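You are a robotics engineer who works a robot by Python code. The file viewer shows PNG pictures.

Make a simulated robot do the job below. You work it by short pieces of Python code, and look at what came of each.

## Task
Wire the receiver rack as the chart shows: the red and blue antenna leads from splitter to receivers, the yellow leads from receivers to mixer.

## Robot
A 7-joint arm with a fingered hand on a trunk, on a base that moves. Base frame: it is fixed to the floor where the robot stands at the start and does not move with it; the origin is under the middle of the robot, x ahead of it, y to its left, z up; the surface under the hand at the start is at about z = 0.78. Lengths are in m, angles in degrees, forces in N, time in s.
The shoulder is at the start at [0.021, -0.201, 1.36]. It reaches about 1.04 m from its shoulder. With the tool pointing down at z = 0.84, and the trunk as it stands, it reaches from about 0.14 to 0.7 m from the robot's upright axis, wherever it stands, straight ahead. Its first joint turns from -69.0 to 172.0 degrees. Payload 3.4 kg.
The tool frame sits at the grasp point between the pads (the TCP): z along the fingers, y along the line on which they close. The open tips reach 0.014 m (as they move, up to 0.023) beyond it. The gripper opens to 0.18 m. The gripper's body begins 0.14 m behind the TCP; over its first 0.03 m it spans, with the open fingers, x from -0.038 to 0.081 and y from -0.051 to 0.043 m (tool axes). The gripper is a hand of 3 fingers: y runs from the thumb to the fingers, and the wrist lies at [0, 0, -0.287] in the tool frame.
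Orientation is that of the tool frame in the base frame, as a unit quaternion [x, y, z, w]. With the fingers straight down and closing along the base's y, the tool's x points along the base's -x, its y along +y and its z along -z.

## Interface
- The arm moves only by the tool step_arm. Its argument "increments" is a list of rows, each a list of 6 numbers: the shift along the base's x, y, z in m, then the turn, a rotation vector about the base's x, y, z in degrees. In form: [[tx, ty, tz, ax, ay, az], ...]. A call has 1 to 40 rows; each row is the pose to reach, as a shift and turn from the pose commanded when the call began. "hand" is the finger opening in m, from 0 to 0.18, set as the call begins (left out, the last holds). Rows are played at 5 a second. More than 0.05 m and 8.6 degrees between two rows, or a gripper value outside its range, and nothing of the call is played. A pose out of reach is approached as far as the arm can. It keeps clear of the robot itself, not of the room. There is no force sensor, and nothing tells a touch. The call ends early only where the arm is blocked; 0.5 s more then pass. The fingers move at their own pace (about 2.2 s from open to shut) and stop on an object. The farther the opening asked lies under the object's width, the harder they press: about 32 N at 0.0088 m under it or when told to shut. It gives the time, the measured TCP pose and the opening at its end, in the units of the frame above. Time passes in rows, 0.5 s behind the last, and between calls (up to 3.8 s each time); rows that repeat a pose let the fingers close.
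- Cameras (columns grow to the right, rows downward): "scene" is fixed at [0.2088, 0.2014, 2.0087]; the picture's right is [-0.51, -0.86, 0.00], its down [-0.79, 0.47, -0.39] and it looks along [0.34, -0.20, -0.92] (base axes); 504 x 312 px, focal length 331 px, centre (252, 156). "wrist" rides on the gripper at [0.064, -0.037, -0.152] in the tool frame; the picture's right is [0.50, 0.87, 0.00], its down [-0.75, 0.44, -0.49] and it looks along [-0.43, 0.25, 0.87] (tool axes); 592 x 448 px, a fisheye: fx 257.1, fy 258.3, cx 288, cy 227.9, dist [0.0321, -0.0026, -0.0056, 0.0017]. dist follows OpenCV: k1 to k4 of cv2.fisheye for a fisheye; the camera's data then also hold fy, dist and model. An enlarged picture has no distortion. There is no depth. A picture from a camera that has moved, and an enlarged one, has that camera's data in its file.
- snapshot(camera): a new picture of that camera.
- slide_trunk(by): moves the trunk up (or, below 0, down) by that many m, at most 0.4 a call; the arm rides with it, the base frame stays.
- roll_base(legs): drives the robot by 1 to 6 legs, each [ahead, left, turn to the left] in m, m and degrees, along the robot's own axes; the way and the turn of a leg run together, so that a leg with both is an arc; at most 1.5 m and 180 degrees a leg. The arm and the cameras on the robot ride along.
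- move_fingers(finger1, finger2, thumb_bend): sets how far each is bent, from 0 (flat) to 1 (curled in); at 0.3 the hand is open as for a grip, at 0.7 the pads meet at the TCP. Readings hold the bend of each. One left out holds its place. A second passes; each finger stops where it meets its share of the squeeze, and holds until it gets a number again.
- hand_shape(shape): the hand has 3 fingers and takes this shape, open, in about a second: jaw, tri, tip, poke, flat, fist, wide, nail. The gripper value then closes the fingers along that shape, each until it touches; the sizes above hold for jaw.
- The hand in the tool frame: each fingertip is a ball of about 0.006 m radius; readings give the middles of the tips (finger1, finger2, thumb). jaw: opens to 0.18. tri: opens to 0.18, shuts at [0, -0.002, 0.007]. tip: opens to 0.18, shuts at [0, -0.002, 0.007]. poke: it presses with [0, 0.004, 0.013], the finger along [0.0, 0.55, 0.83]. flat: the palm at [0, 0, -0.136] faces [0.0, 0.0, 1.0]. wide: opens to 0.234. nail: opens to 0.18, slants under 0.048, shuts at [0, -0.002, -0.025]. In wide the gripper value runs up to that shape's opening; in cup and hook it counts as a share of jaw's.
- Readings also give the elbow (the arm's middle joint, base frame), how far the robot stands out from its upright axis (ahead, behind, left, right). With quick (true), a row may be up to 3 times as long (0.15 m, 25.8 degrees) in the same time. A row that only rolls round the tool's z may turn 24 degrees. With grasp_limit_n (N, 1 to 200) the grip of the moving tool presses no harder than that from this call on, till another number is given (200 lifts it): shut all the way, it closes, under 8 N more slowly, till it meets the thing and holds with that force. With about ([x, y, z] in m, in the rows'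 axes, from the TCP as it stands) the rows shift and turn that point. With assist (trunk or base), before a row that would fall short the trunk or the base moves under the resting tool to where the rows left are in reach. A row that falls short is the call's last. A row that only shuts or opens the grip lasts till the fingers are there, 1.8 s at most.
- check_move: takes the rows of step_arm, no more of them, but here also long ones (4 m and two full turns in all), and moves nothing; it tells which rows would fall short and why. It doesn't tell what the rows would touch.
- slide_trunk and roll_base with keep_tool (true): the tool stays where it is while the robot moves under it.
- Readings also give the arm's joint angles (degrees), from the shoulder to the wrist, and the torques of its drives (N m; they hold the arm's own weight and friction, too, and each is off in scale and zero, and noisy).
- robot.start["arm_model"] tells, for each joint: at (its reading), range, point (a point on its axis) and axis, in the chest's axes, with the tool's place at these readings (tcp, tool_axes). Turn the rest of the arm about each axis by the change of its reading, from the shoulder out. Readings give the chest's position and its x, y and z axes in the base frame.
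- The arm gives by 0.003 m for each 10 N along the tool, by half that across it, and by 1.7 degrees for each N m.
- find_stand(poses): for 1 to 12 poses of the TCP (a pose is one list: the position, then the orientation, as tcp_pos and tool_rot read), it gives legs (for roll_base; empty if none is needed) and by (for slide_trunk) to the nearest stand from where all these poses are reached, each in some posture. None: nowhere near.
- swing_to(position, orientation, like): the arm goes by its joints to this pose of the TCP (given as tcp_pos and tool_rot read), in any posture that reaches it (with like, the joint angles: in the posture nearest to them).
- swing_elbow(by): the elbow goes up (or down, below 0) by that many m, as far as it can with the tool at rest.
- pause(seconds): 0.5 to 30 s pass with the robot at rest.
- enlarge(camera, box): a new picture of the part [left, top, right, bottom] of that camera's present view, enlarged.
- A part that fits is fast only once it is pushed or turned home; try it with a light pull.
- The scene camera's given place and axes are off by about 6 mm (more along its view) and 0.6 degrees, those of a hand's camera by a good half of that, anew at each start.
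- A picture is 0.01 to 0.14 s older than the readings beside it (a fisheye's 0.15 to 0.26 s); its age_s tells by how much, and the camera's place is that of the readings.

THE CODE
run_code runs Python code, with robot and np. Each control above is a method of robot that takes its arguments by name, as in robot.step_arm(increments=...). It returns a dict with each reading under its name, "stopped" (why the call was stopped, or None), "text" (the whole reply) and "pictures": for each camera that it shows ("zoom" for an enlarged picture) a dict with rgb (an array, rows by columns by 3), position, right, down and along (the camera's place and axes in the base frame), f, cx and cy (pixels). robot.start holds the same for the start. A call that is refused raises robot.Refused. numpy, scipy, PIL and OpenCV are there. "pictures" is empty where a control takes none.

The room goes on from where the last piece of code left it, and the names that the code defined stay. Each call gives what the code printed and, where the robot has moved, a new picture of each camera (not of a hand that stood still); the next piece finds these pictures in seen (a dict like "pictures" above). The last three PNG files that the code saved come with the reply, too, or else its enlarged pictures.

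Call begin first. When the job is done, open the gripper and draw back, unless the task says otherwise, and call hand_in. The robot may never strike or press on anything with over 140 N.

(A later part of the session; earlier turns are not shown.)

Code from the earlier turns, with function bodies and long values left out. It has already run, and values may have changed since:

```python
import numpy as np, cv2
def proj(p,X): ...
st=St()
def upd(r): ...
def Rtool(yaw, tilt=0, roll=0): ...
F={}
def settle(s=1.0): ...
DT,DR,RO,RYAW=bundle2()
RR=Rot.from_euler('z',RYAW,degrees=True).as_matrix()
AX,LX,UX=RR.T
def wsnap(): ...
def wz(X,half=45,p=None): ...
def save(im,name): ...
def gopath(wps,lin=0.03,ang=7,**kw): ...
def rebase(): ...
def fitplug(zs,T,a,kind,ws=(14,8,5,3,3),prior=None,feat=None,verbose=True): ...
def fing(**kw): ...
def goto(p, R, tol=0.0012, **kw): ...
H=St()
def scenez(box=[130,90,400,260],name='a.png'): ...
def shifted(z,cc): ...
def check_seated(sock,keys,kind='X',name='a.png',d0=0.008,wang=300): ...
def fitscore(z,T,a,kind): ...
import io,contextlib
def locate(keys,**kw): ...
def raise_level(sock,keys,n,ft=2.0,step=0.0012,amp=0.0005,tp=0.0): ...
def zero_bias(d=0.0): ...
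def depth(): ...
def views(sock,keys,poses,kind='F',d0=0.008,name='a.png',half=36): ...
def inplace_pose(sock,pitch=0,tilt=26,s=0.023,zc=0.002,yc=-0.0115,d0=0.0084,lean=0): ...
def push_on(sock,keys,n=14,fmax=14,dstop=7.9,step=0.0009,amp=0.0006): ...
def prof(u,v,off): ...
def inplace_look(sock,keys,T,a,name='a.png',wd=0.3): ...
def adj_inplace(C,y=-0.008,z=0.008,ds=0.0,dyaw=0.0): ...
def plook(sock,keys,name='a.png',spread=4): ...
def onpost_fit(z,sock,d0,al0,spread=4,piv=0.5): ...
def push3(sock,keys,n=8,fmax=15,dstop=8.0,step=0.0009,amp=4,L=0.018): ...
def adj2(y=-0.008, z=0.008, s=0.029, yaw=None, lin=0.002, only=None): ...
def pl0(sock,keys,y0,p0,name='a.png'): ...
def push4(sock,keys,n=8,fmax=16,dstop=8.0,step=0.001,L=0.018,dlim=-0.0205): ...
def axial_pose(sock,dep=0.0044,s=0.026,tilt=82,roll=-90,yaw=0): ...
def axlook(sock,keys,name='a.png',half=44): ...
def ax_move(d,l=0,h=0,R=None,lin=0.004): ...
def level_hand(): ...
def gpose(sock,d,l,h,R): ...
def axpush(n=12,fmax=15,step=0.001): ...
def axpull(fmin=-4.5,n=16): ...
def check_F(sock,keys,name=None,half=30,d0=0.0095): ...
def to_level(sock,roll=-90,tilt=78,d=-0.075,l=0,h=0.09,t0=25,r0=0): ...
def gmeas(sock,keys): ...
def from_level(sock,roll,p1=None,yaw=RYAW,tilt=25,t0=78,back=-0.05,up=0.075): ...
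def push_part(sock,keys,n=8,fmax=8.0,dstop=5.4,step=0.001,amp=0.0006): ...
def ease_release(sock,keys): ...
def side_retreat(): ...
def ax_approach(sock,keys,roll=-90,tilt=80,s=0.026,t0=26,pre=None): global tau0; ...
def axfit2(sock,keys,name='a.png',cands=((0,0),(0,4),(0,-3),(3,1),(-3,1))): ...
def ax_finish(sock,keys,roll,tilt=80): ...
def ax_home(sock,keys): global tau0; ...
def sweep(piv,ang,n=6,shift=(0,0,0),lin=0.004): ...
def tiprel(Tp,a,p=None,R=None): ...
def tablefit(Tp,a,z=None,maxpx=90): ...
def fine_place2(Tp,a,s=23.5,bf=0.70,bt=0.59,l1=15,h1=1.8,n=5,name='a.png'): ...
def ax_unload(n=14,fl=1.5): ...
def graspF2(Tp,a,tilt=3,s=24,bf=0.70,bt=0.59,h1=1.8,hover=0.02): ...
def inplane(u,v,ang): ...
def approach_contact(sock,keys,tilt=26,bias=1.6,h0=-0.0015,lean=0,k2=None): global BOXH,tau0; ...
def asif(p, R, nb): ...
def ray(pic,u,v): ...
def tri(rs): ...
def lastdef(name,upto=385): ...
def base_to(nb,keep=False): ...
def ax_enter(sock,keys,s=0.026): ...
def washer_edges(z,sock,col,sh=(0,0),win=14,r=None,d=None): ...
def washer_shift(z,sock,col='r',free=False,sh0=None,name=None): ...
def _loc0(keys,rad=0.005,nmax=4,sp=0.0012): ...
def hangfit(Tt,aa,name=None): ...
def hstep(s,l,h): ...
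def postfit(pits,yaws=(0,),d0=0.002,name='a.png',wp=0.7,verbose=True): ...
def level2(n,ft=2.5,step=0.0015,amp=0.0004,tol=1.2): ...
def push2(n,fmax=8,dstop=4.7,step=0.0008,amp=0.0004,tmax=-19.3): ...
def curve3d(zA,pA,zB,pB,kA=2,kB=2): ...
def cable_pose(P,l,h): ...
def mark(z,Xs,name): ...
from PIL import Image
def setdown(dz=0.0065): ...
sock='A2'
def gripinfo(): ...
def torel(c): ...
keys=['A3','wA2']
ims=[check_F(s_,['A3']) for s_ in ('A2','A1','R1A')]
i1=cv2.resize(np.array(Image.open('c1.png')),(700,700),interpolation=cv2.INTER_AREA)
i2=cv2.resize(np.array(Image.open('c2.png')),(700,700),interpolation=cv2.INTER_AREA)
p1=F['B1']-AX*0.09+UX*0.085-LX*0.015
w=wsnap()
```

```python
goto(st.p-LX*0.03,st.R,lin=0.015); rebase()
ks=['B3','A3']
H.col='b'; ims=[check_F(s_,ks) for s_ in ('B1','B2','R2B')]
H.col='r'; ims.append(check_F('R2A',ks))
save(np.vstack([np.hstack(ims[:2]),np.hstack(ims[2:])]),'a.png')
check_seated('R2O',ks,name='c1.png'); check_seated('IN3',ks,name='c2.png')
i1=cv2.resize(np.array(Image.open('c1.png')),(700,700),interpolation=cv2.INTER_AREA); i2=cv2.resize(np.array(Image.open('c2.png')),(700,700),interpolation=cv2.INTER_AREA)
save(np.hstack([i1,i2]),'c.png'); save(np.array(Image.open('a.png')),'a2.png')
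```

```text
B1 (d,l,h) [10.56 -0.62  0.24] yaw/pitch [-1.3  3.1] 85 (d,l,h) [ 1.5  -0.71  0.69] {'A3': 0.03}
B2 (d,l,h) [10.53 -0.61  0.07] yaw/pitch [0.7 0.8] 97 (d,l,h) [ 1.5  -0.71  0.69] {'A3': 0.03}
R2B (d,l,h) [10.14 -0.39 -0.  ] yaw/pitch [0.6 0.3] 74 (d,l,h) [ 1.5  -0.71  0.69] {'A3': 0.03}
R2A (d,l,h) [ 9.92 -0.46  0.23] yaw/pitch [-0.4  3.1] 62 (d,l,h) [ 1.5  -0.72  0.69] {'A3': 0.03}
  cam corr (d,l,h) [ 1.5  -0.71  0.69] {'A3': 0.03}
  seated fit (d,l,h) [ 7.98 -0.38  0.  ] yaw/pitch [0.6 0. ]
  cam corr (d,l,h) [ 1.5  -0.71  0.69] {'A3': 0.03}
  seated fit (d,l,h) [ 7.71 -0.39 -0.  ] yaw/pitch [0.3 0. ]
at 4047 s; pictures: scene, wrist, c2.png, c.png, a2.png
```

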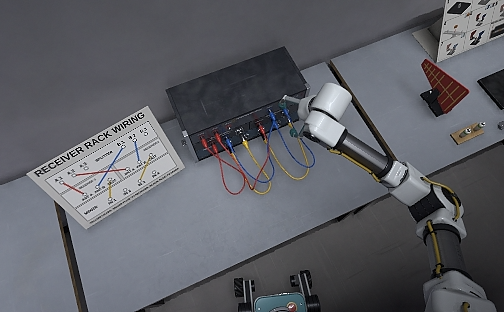

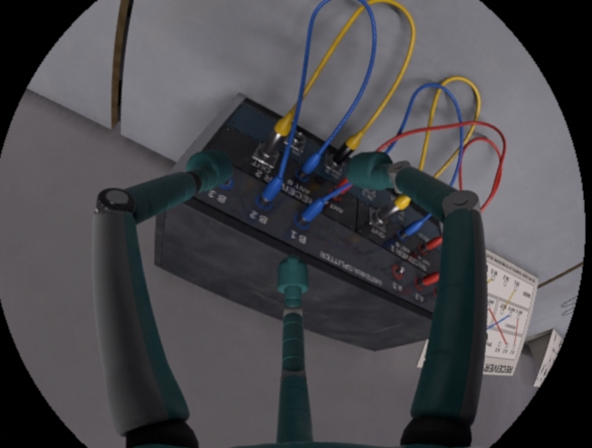

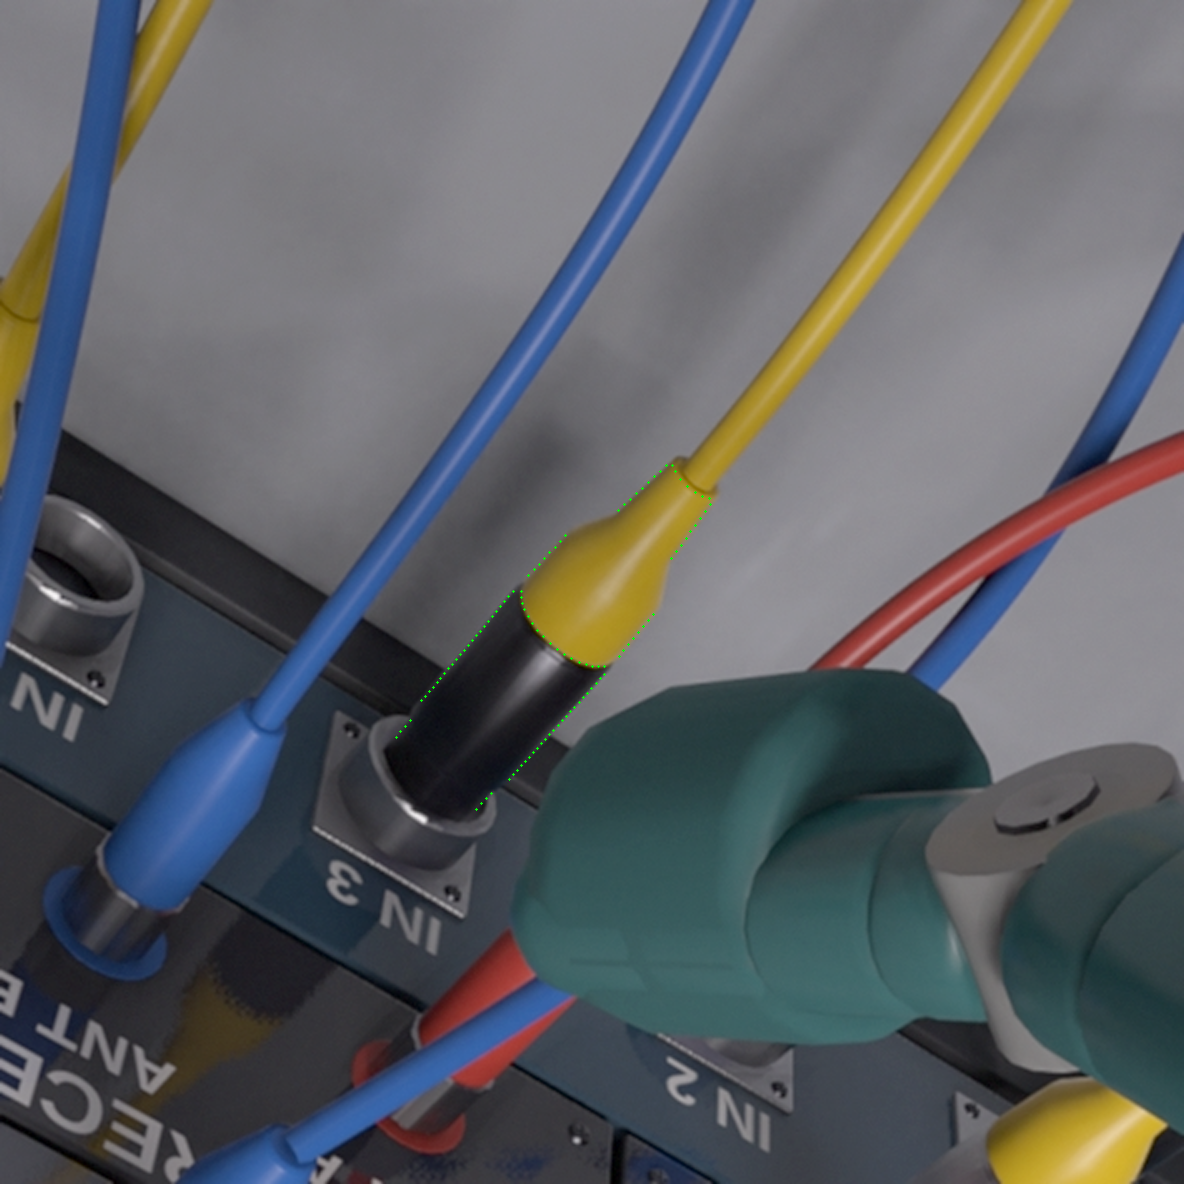

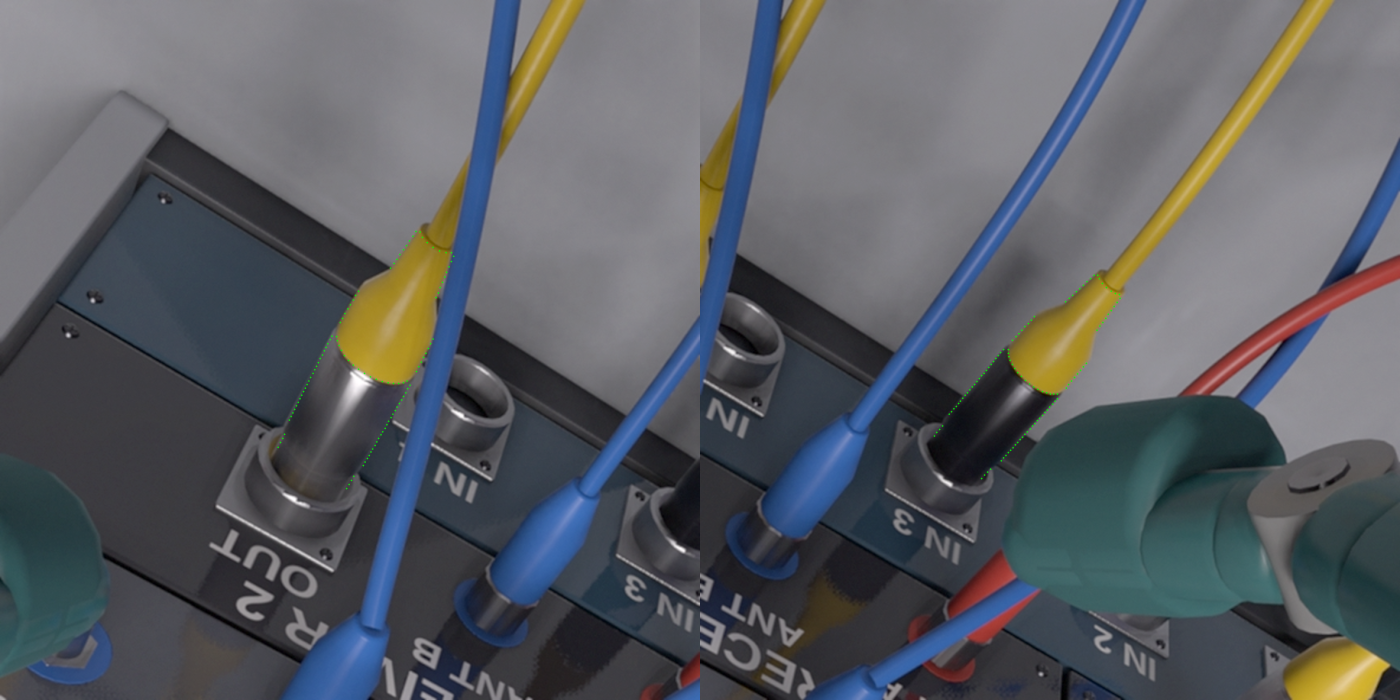

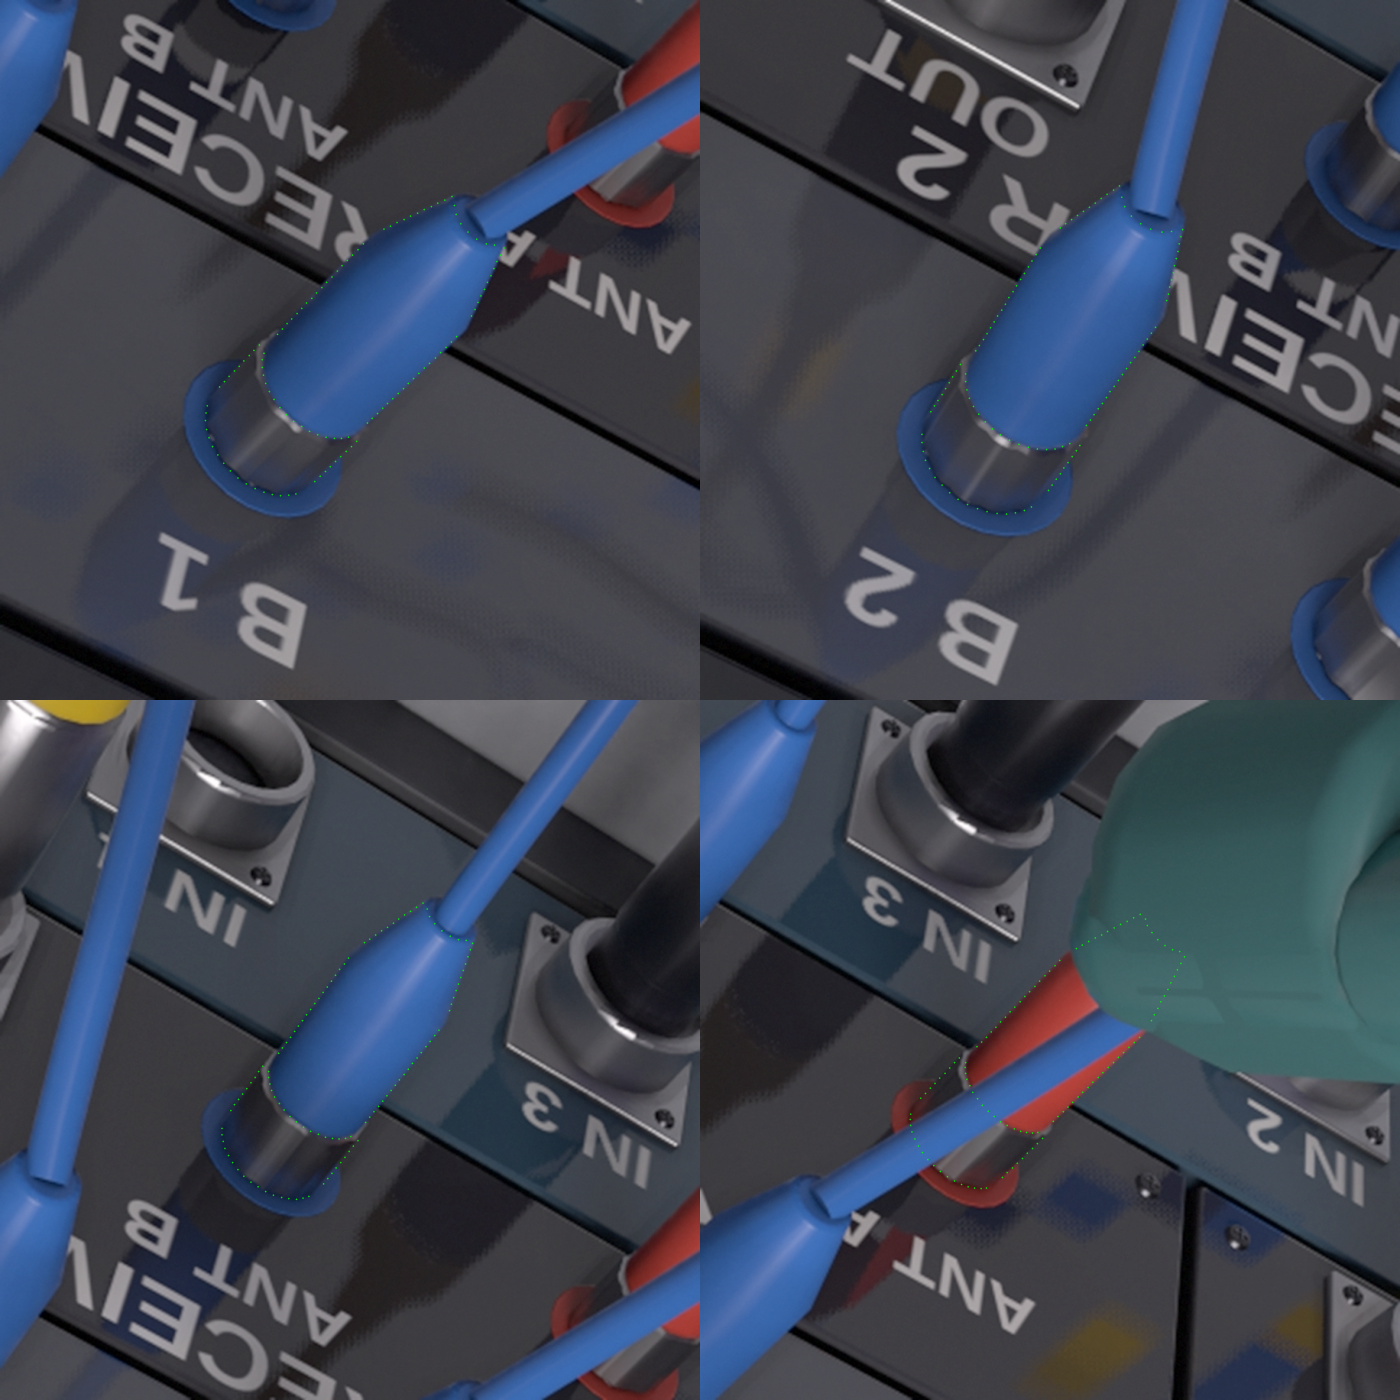

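```python
p1=F['R2A']-AX*0.085+UX*0.145+LX*0.035
gopath([(p1,st.R)],lin=0.015); settle(1); rebase()
w=wsnap(); save(np.array(Image.fromarray(w['rgb']).resize((1184,896),Image.LANCZOS)),'b.png')
ims=[]
for s_,c_ in (('R2A','r'),('R1B','b'),('R2B','b'),('B1','b')):
    H.col=c_; ims.append(check_F(s_,['A3','B3'],half=24))
save(np.vstack([np.hstack(ims[:2]),np.hstack(ims[2:])]),'a.png')
```

```text
R2A (d,l,h) [ 9.82 -0.1   0.22] yaw/pitch [-0.1  2.5] 94 (d,l,h) [0.64 0.22 0.19] {'A3': 0.04, 'B3': 0.03}
R1B (d,l,h) [10.24 -0.02  0.5 ] yaw/pitch [-0.2  5.6] 72 (d,l,h) [0.64 0.22 0.18] {'A3': 0.04, 'B3': 0.03}
R2B (d,l,h) [10.42  0.06  0.16] yaw/pitch [1.  1.9] 82 (d,l,h) [0.64 0.22 0.18] {'A3': 0.04, 'B3': 0.03}
B1 (d,l,h) [ 8.14  0.58 -2.31] yaw/pitch [  6.6 -26.5] 0 (d,l,h) [0.64 0.22 0.18] {'A3': 0.04, 'B3': 0.03}
at 4050 s; pictures: scene, wrist, b.png, a.png
```

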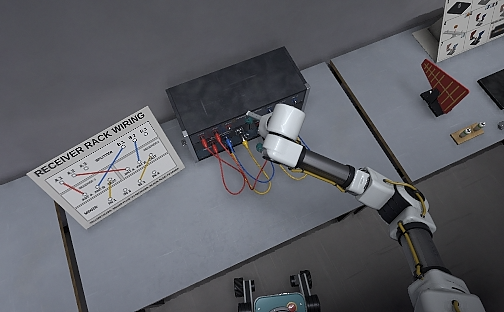

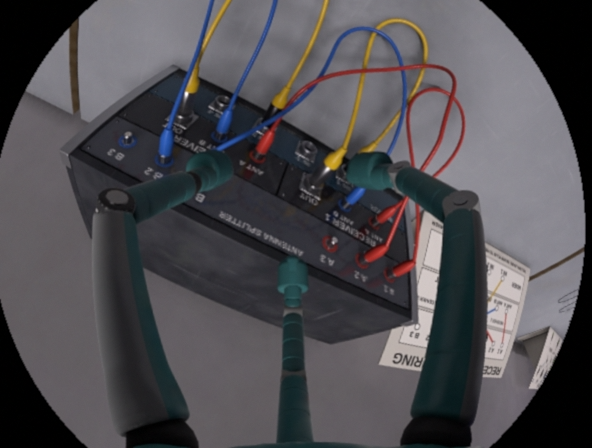

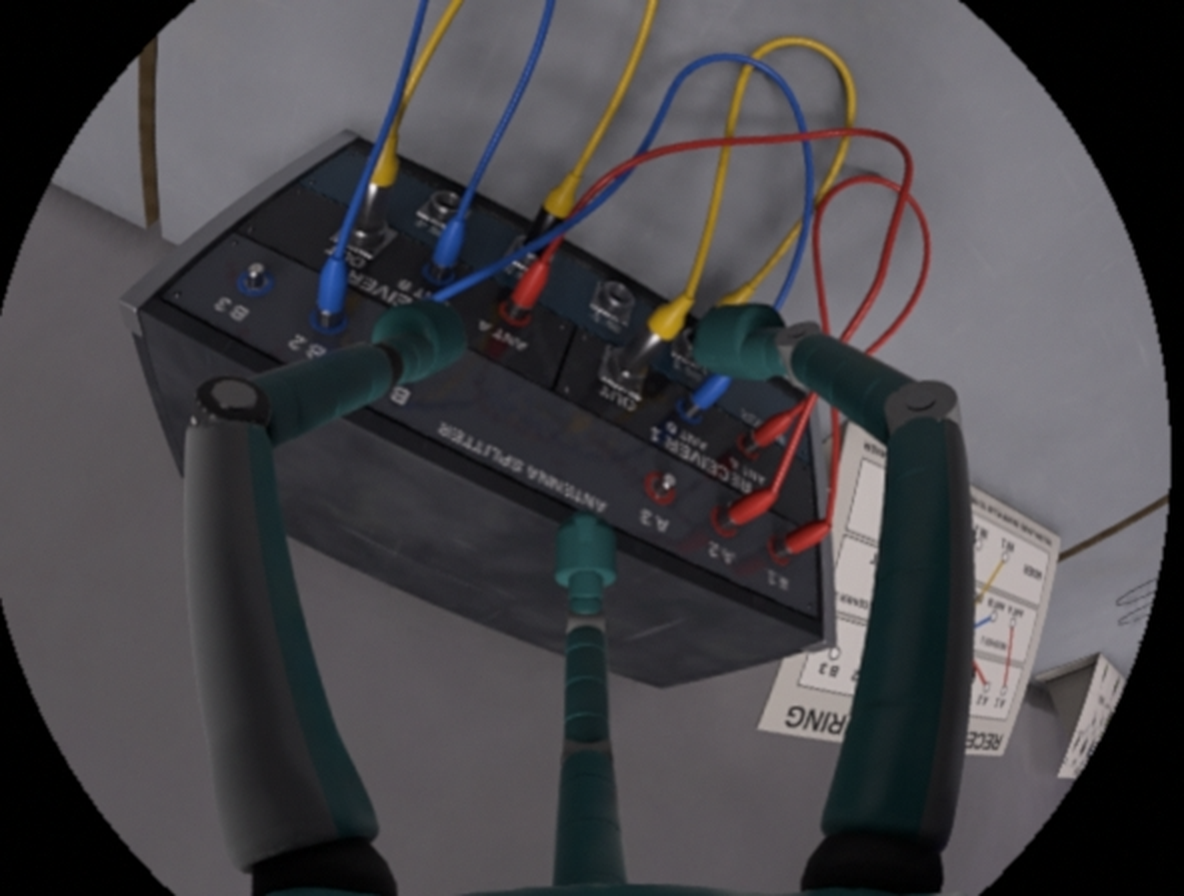

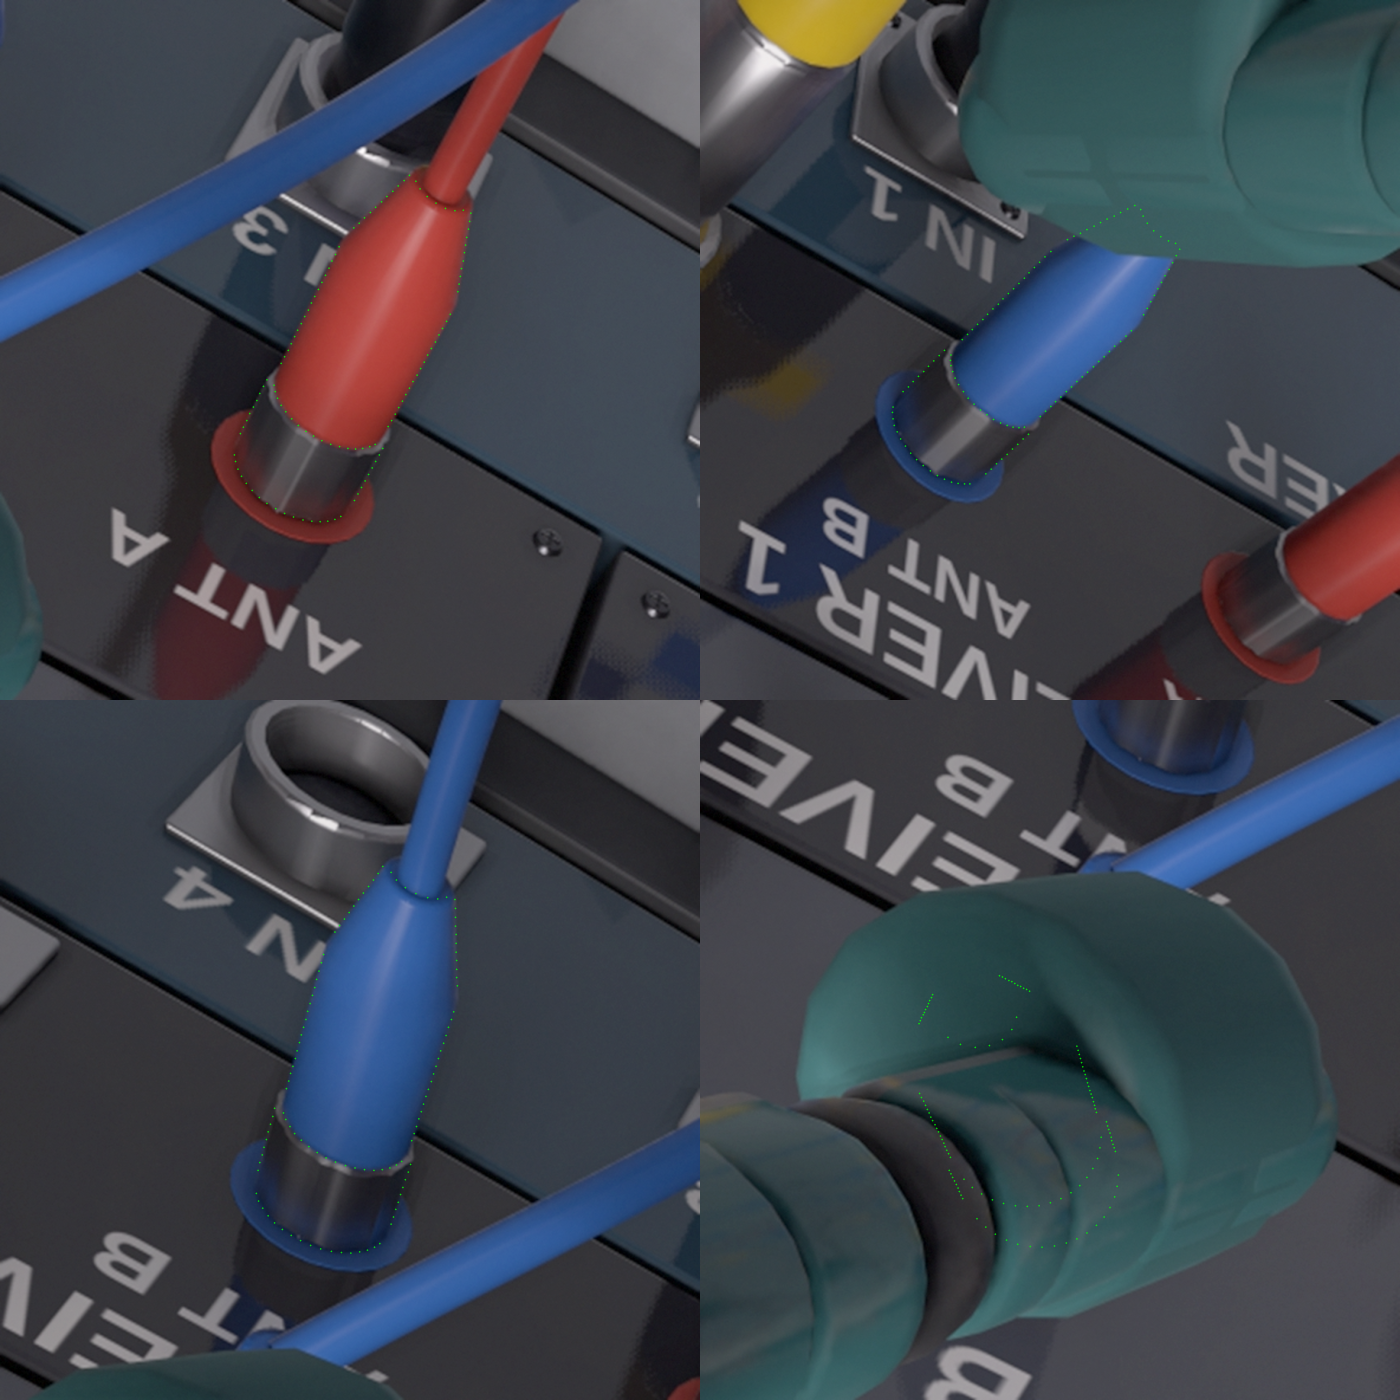

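```python
FS={'A1':'r','A2':'r','R1A':'r','R2A':'r','B1':'b','B2':'b','R1B':'b','R2B':'b'}
views={k:[] for k in FS}
def collect(socks,tag):
    with contextlib.redirect_stdout(io.StringIO()): cc=locate(['A3','B3'])
    w=wsnap(); out=[]
    for k in socks:
        u,v=proj(w,F[k])
        if np.hypot(u-288,v-228)>235 or v<30 or v>415: continue
        z=shifted(wz(F[k]-AX*0.0105,26,w),cc); H.col=FS[k]
        T0=F[k]+AX*0.0102
        Tt,aa=fitplug([z],T0,AX,'F',ws=(20,10,5,3),verbose=False,prior=lambda T,a:list((RR.T@(T-a*0.005-T0+AX*0.005))*1000*[0.2,6,12]))
        sc=fitscore(z,Tt,aa,'F'); out.append('%s d%.1f y%.1f p%.1f sc%.0f'%(k,(Tt-F[k])@AX*1000,*np.degrees((RR.T@aa)[1:]),sc))
        if sc>65: views[k].append((tag,z,sc))
    print(tag,H.loc.strip()[9:],'\n   ','; '.join(out))
collect(FS,'top1')
```

```text
top1 (d,l,h) [0.64 0.22 0.19] {'A3': 0.04, 'B3': 0.03} 
    A1 d10.4 y-2.3 p2.0 sc84; A2 d10.4 y-1.8 p0.9 sc84; R1A d9.9 y-0.5 p0.5 sc95; R2A d9.8 y-0.1 p2.4 sc96; B1 d11.6 y8.0 p-11.1 sc1; B2 d10.1 y1.3 p0.3 sc94; R1B d10.3 y-0.3 p5.6 sc71; R2B d10.1 y0.7 p0.1 sc78
at 4050 s; pictures: 13077_zoom.png, 13078_zoom.png, 13079_zoom.png
```

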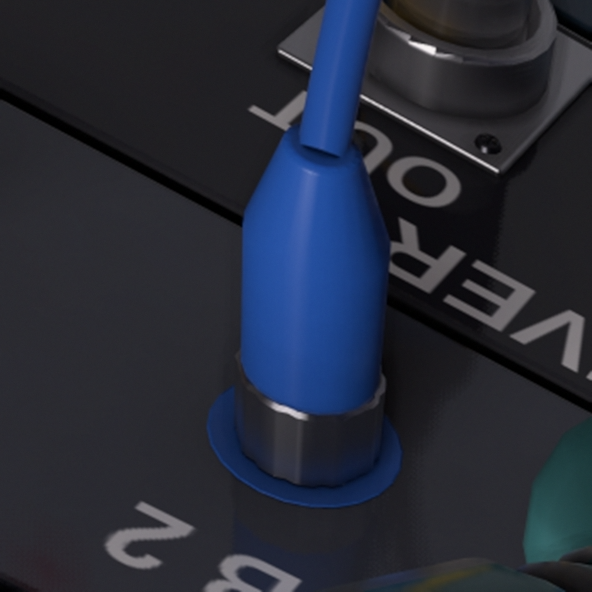

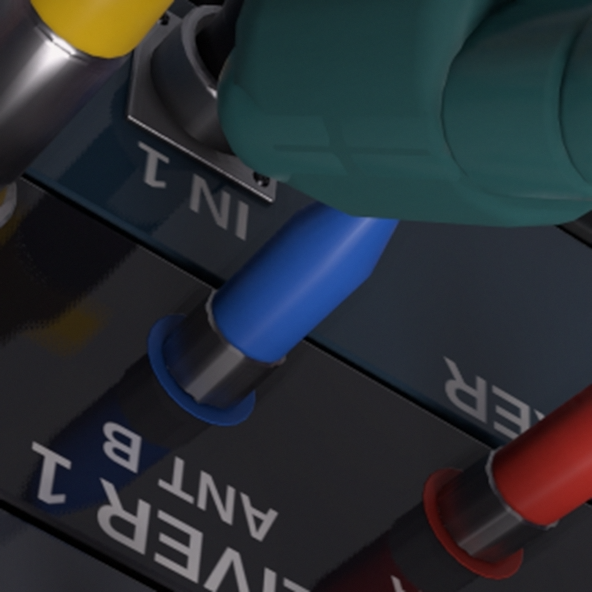

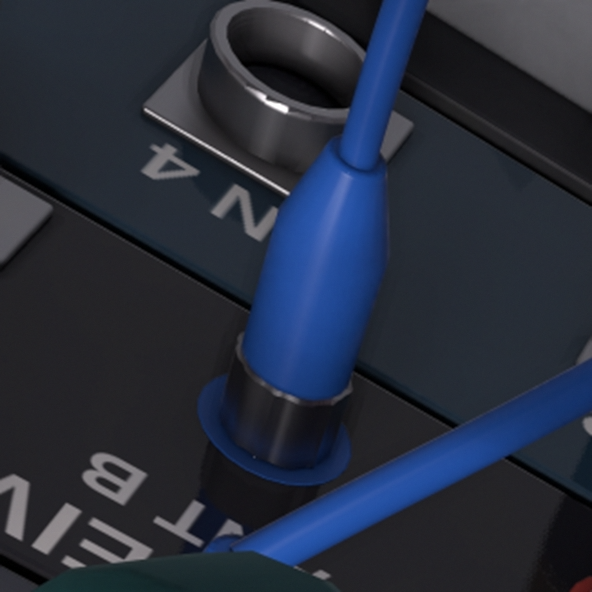

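```python
to_level('B1',-120,80,d=-0.11,l=0.07,h=0.085,t0=25)
collect(FS,'front1')
RL=st.R; pL=st.p.copy()
goto(pL+LX*0.11,RL,lin=0.015); rebase(); collect(FS,'front2')
goto(pL-LX*0.075,RL,lin=0.015); rebase(); collect(FS,'front3')
w=wsnap(); save(np.array(Image.fromarray(w['rgb']).resize((1184,896),Image.LANCZOS)),'b.png')
```

```text
t 4057.5 pos [ 0.5934 -0.0792  1.0472] dp [0.0098 0.1581 0.2967] drot [-0.04  0.01 -0.01] gap 0.07 stop None 
  q [51.4, 36.7, -101.1, 105.2, -42.4, -60.4, -100.8] tau [15.33, 1.16, 5.99, 6.41, -0.71, -0.26, 0.04]
front1 (d,l,h) [-0.57 -0.89 -0.52] {'A3': 0.03, 'B3': 0.04} 
    A1 d10.6 y-2.1 p1.9 sc86; A2 d10.5 y-1.3 p0.5 sc88; R1A d10.3 y-0.5 p0.5 sc83; R2A d10.1 y0.0 p2.6 sc98; B1 d10.9 y-0.5 p3.1 sc29; B2 d10.3 y1.1 p-0.1 sc53; R1B d10.0 y1.1 p2.8 sc57; R2B d10.3 y0.6 p0.3 sc83
front2 (d,l,h) [-0.04 -0.3  -0.07] {'A3': 0.0} 
    A1 d10.1 y-0.9 p1.5 sc87; A2 d10.2 y-0.3 p-0.0 sc100; R1A d9.5 y-0.3 p0.6 sc76; R2A d10.2 y-3.2 p-2.4 sc0; B1 d10.3 y0.8 p2.4 sc68; B2 d10.2 y2.4 p-0.2 sc63; R1B d14.3 y0.3 p20.8 sc60; R2B d13.1 y6.2 p5.2 sc38
front3 (d,l,h) [-0.95 -0.39 -1.83] {'A3': 0.03} 
    A1 d10.2 y-0.5 p0.7 sc92; A2 d10.4 y-1.7 p0.3 sc88; R1A d10.3 y-0.4 p0.1 sc93; R2A d10.1 y-0.3 p1.9 sc71; B1 d10.2 y-1.0 p2.1 sc101; B2 d10.3 y0.7 p0.3 sc86; R1B d10.0 y1.3 p2.3 sc84; R2B d12.2 y-0.2 p2.7 sc66
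at 4064 s; pictures: scene, wrist, b.png
```

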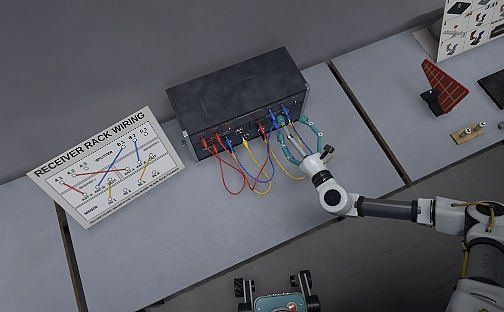

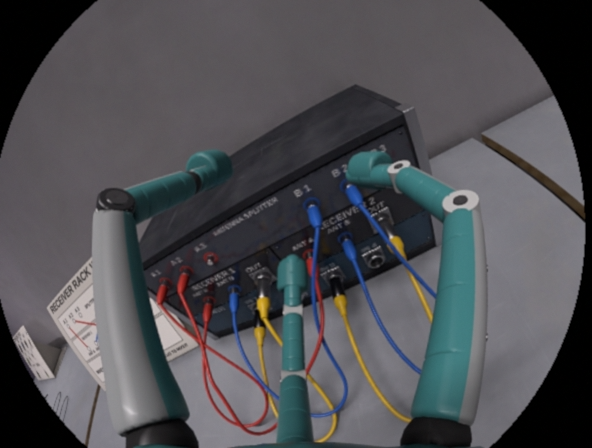

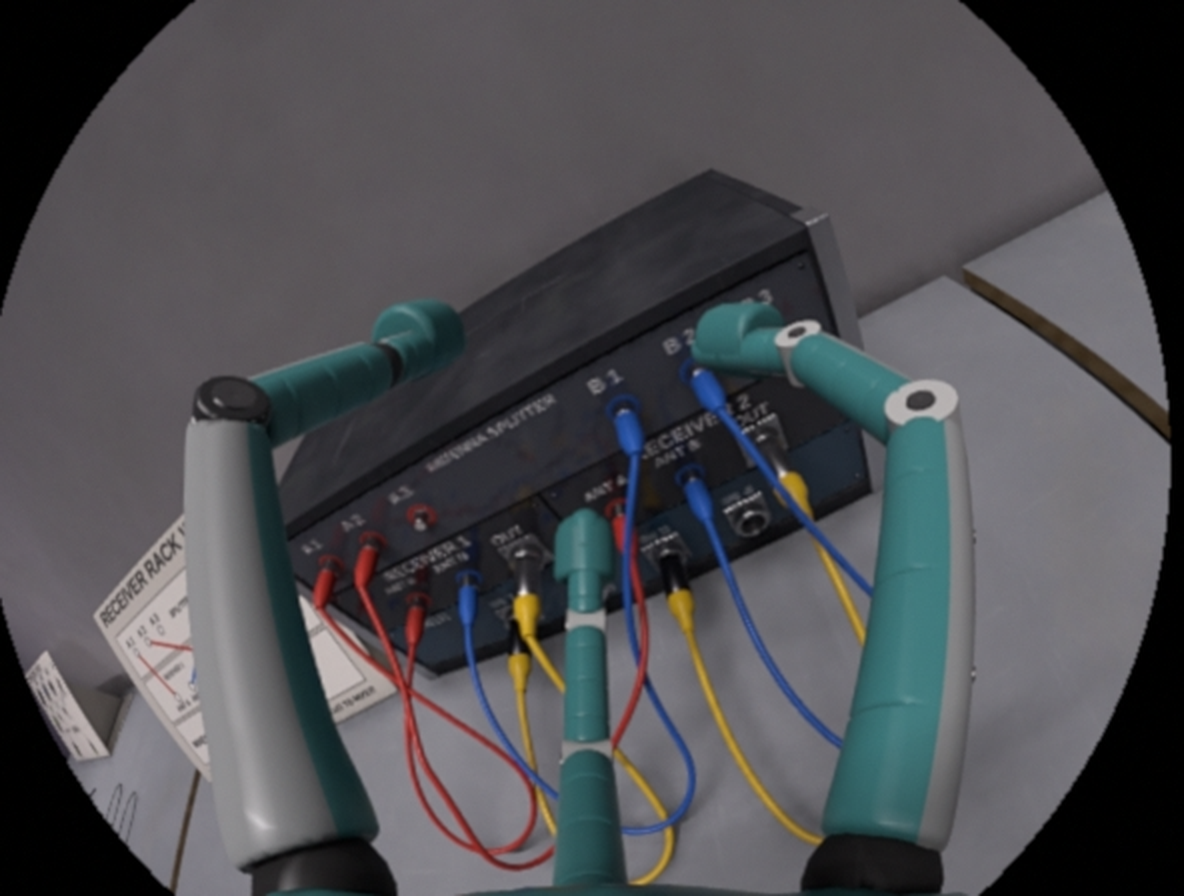

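```python
p0=st.p.copy(); p1=np.array([0.42,-0.30,1.12])
wps=[(p0+UX*0.04-AX*0.03,st.R)]
pa=wps[0][0]
wps+=[(pa+(p1-pa)*k/6,Rtool(RYAW+(-30-RYAW)*k/6,80+(10-80)*k/6,-120*(1-k/6))) for k in range(1,7)]
r=gopath(wps,lin=0.015,ang=5); settle(0.8)
r=upd(robot.step_arm(increments=[[0,0,0,0,0,0]]*8,hand=0.12)); print(r['text'][:400])
upd(robot.pause(seconds=5))
s0=robot.start['pictures']['scene']['rgb']; s1=robot.snapshot(camera='scene')['pictures']['scene']['rgb']
save(np.vstack([cv2.resize(s0,None,fx=2.2,fy=2.2,interpolation=cv2.INTER_LANCZOS4),cv2.resize(s1,None,fx=2.2,fy=2.2,interpolation=cv2.INTER_LANCZOS4)]),'a.png')
z=scenez([185,100,325,210],'b.png'); z=scenez([22,100,190,232],'c.png')
```

```text
clock: 4075.5
tcp_pos: [0.4192, -0.3008, 1.1176]
tool_rot: [0.257, 0.962, -0.024, 0.085]
finger_gap: 0.1208
shape: jaw
bend: [0.44, 0.43, 0.43]
fingertips: [[0.0576, 0.0335, 0.0064], [-0.0587, 0.0328, 0.0082], [-0.0007, -0.065, 0.0074]]
joint angles: [69.0, 55.0, -65.0, 119.3, 73.4, -98.2, -25.7]
joint torques: [17.06, 2.32, 7.22, 1.93, -1.04, 0.03, 0.04]
elbow: [0.0419, -0.3887, 1.3208]
joints al
at 4081 s; pictures: scene, wrist, a.png, b.png, c.png
```

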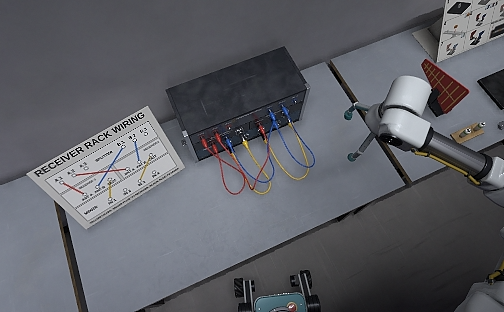

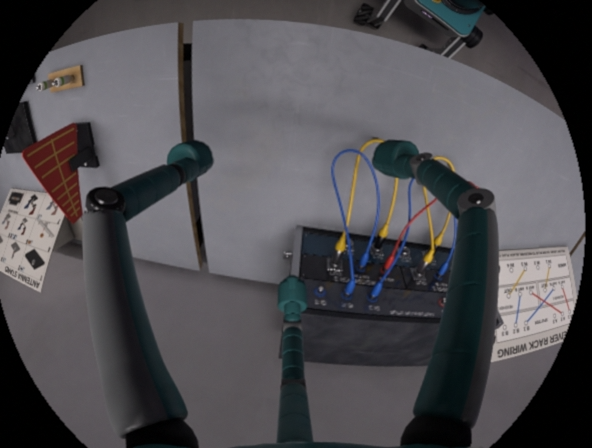

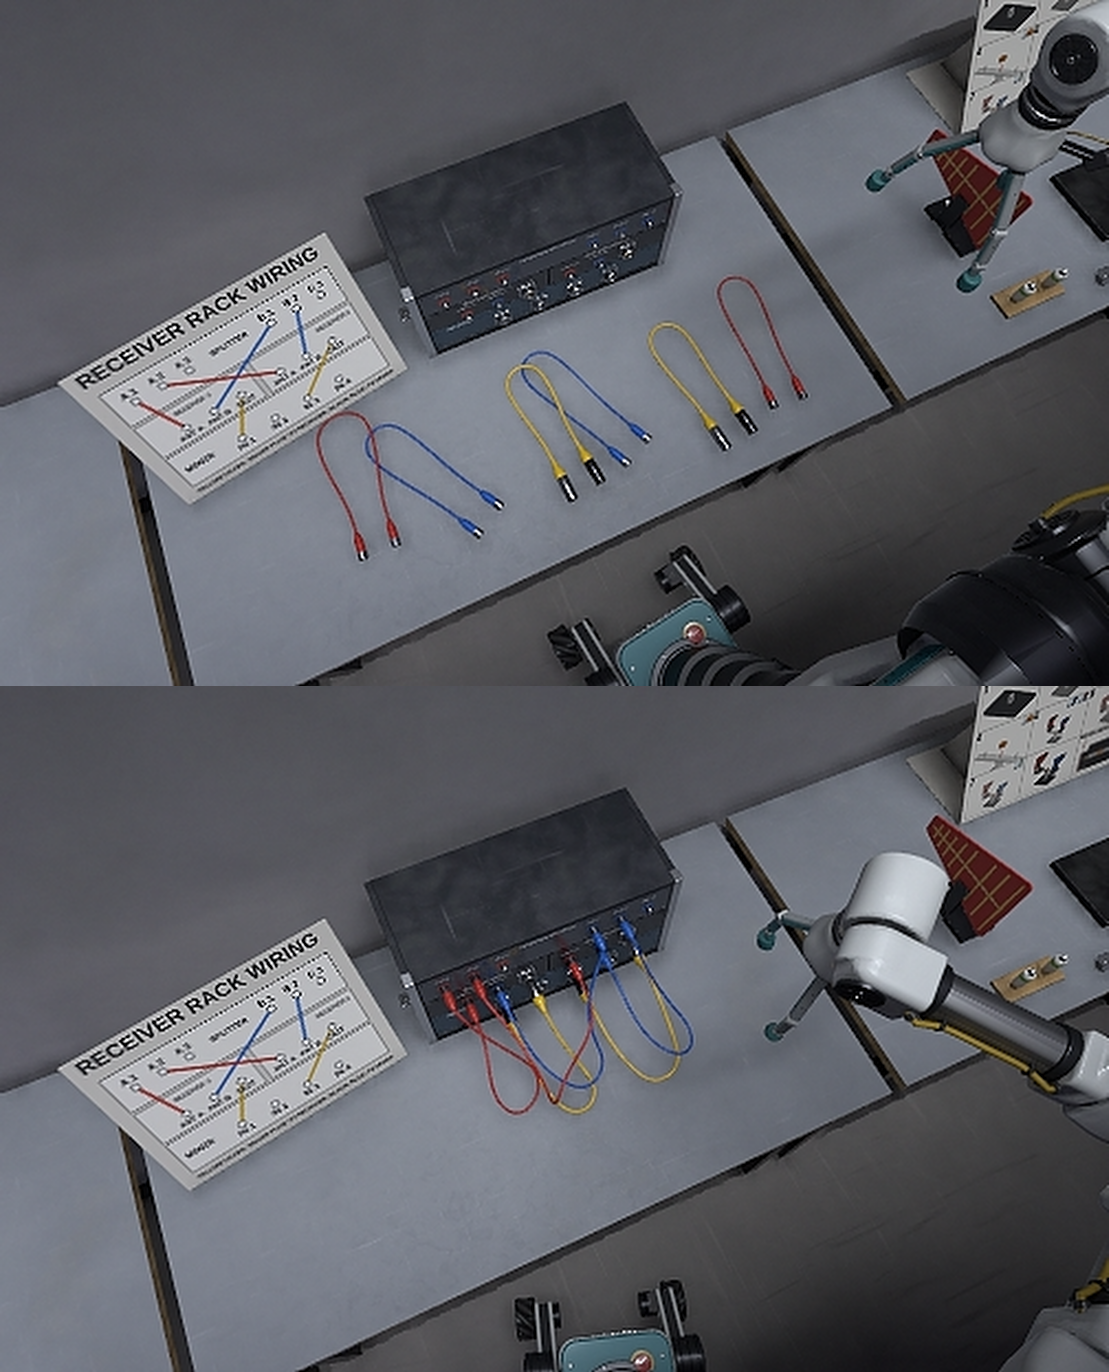

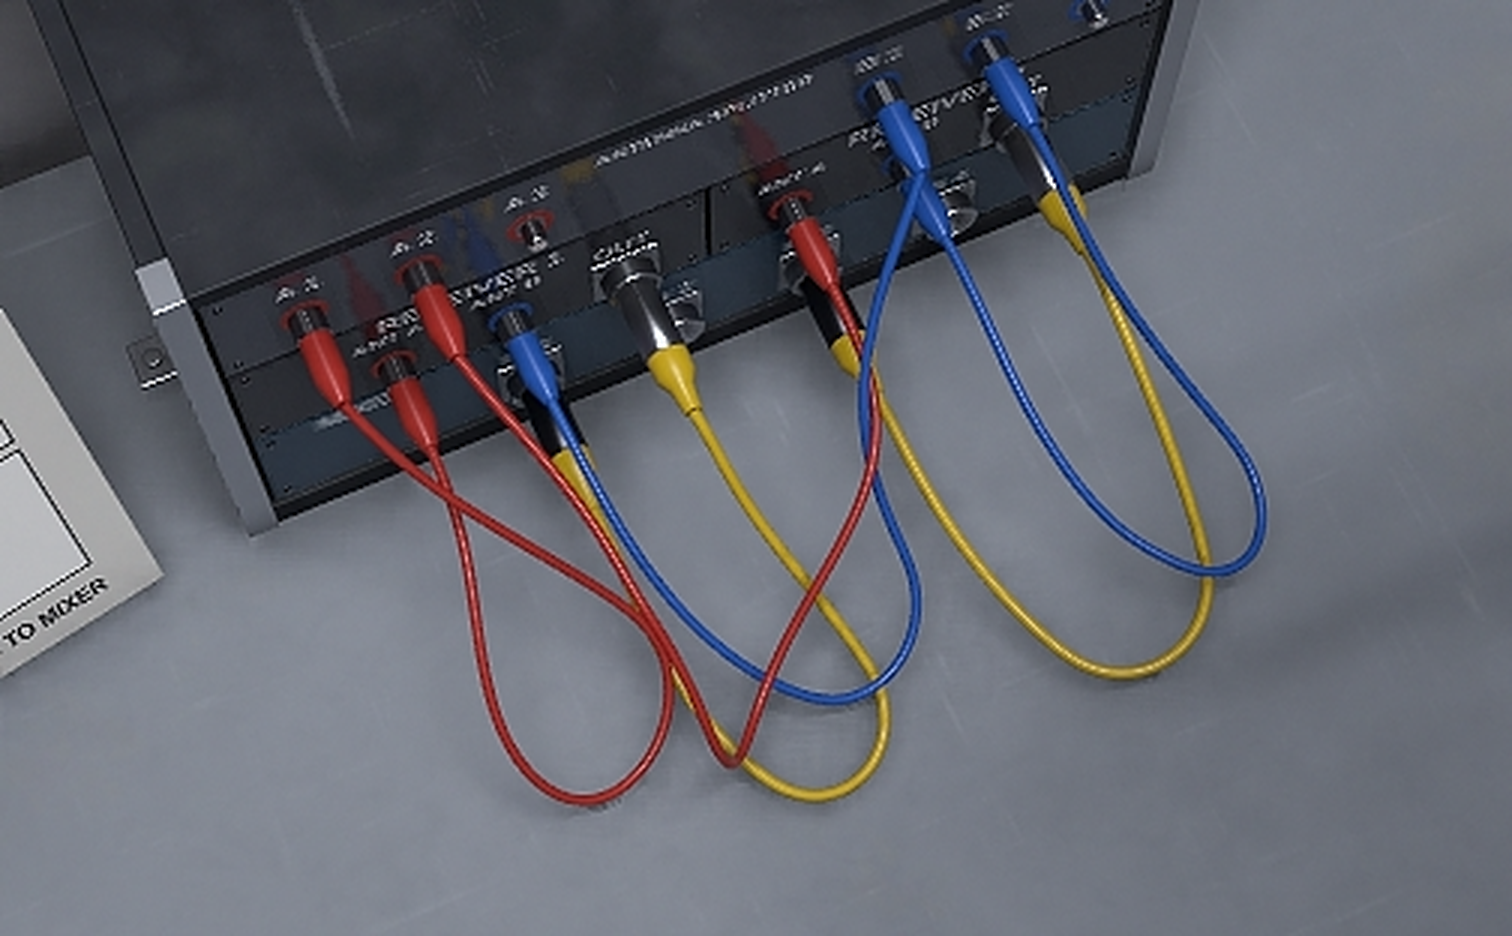

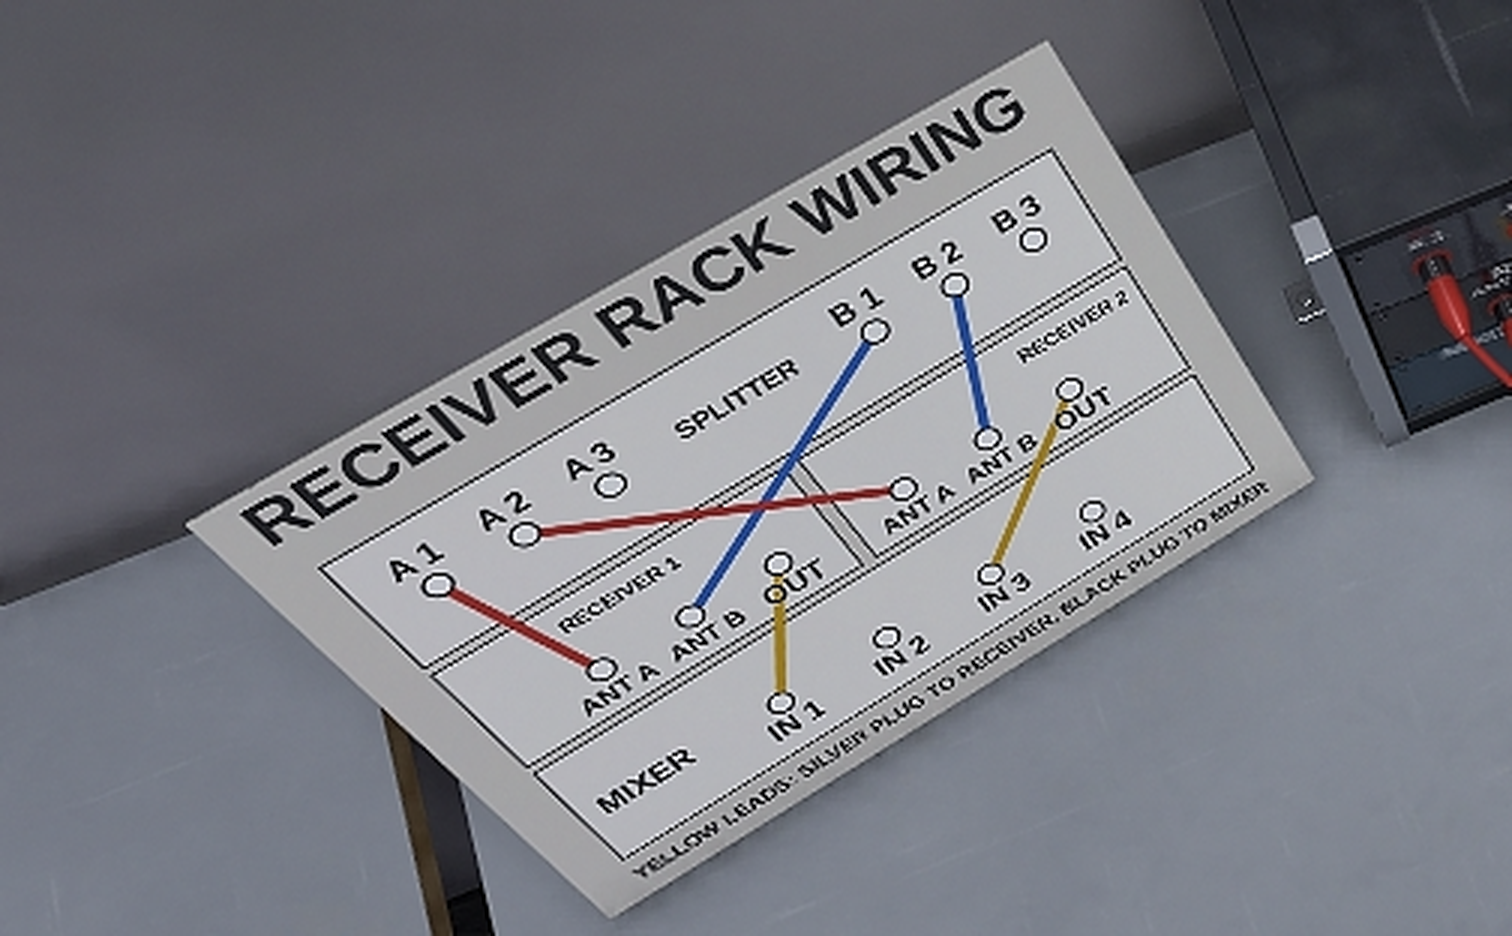

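Request:
hand_in()

```text
Handed in.
```

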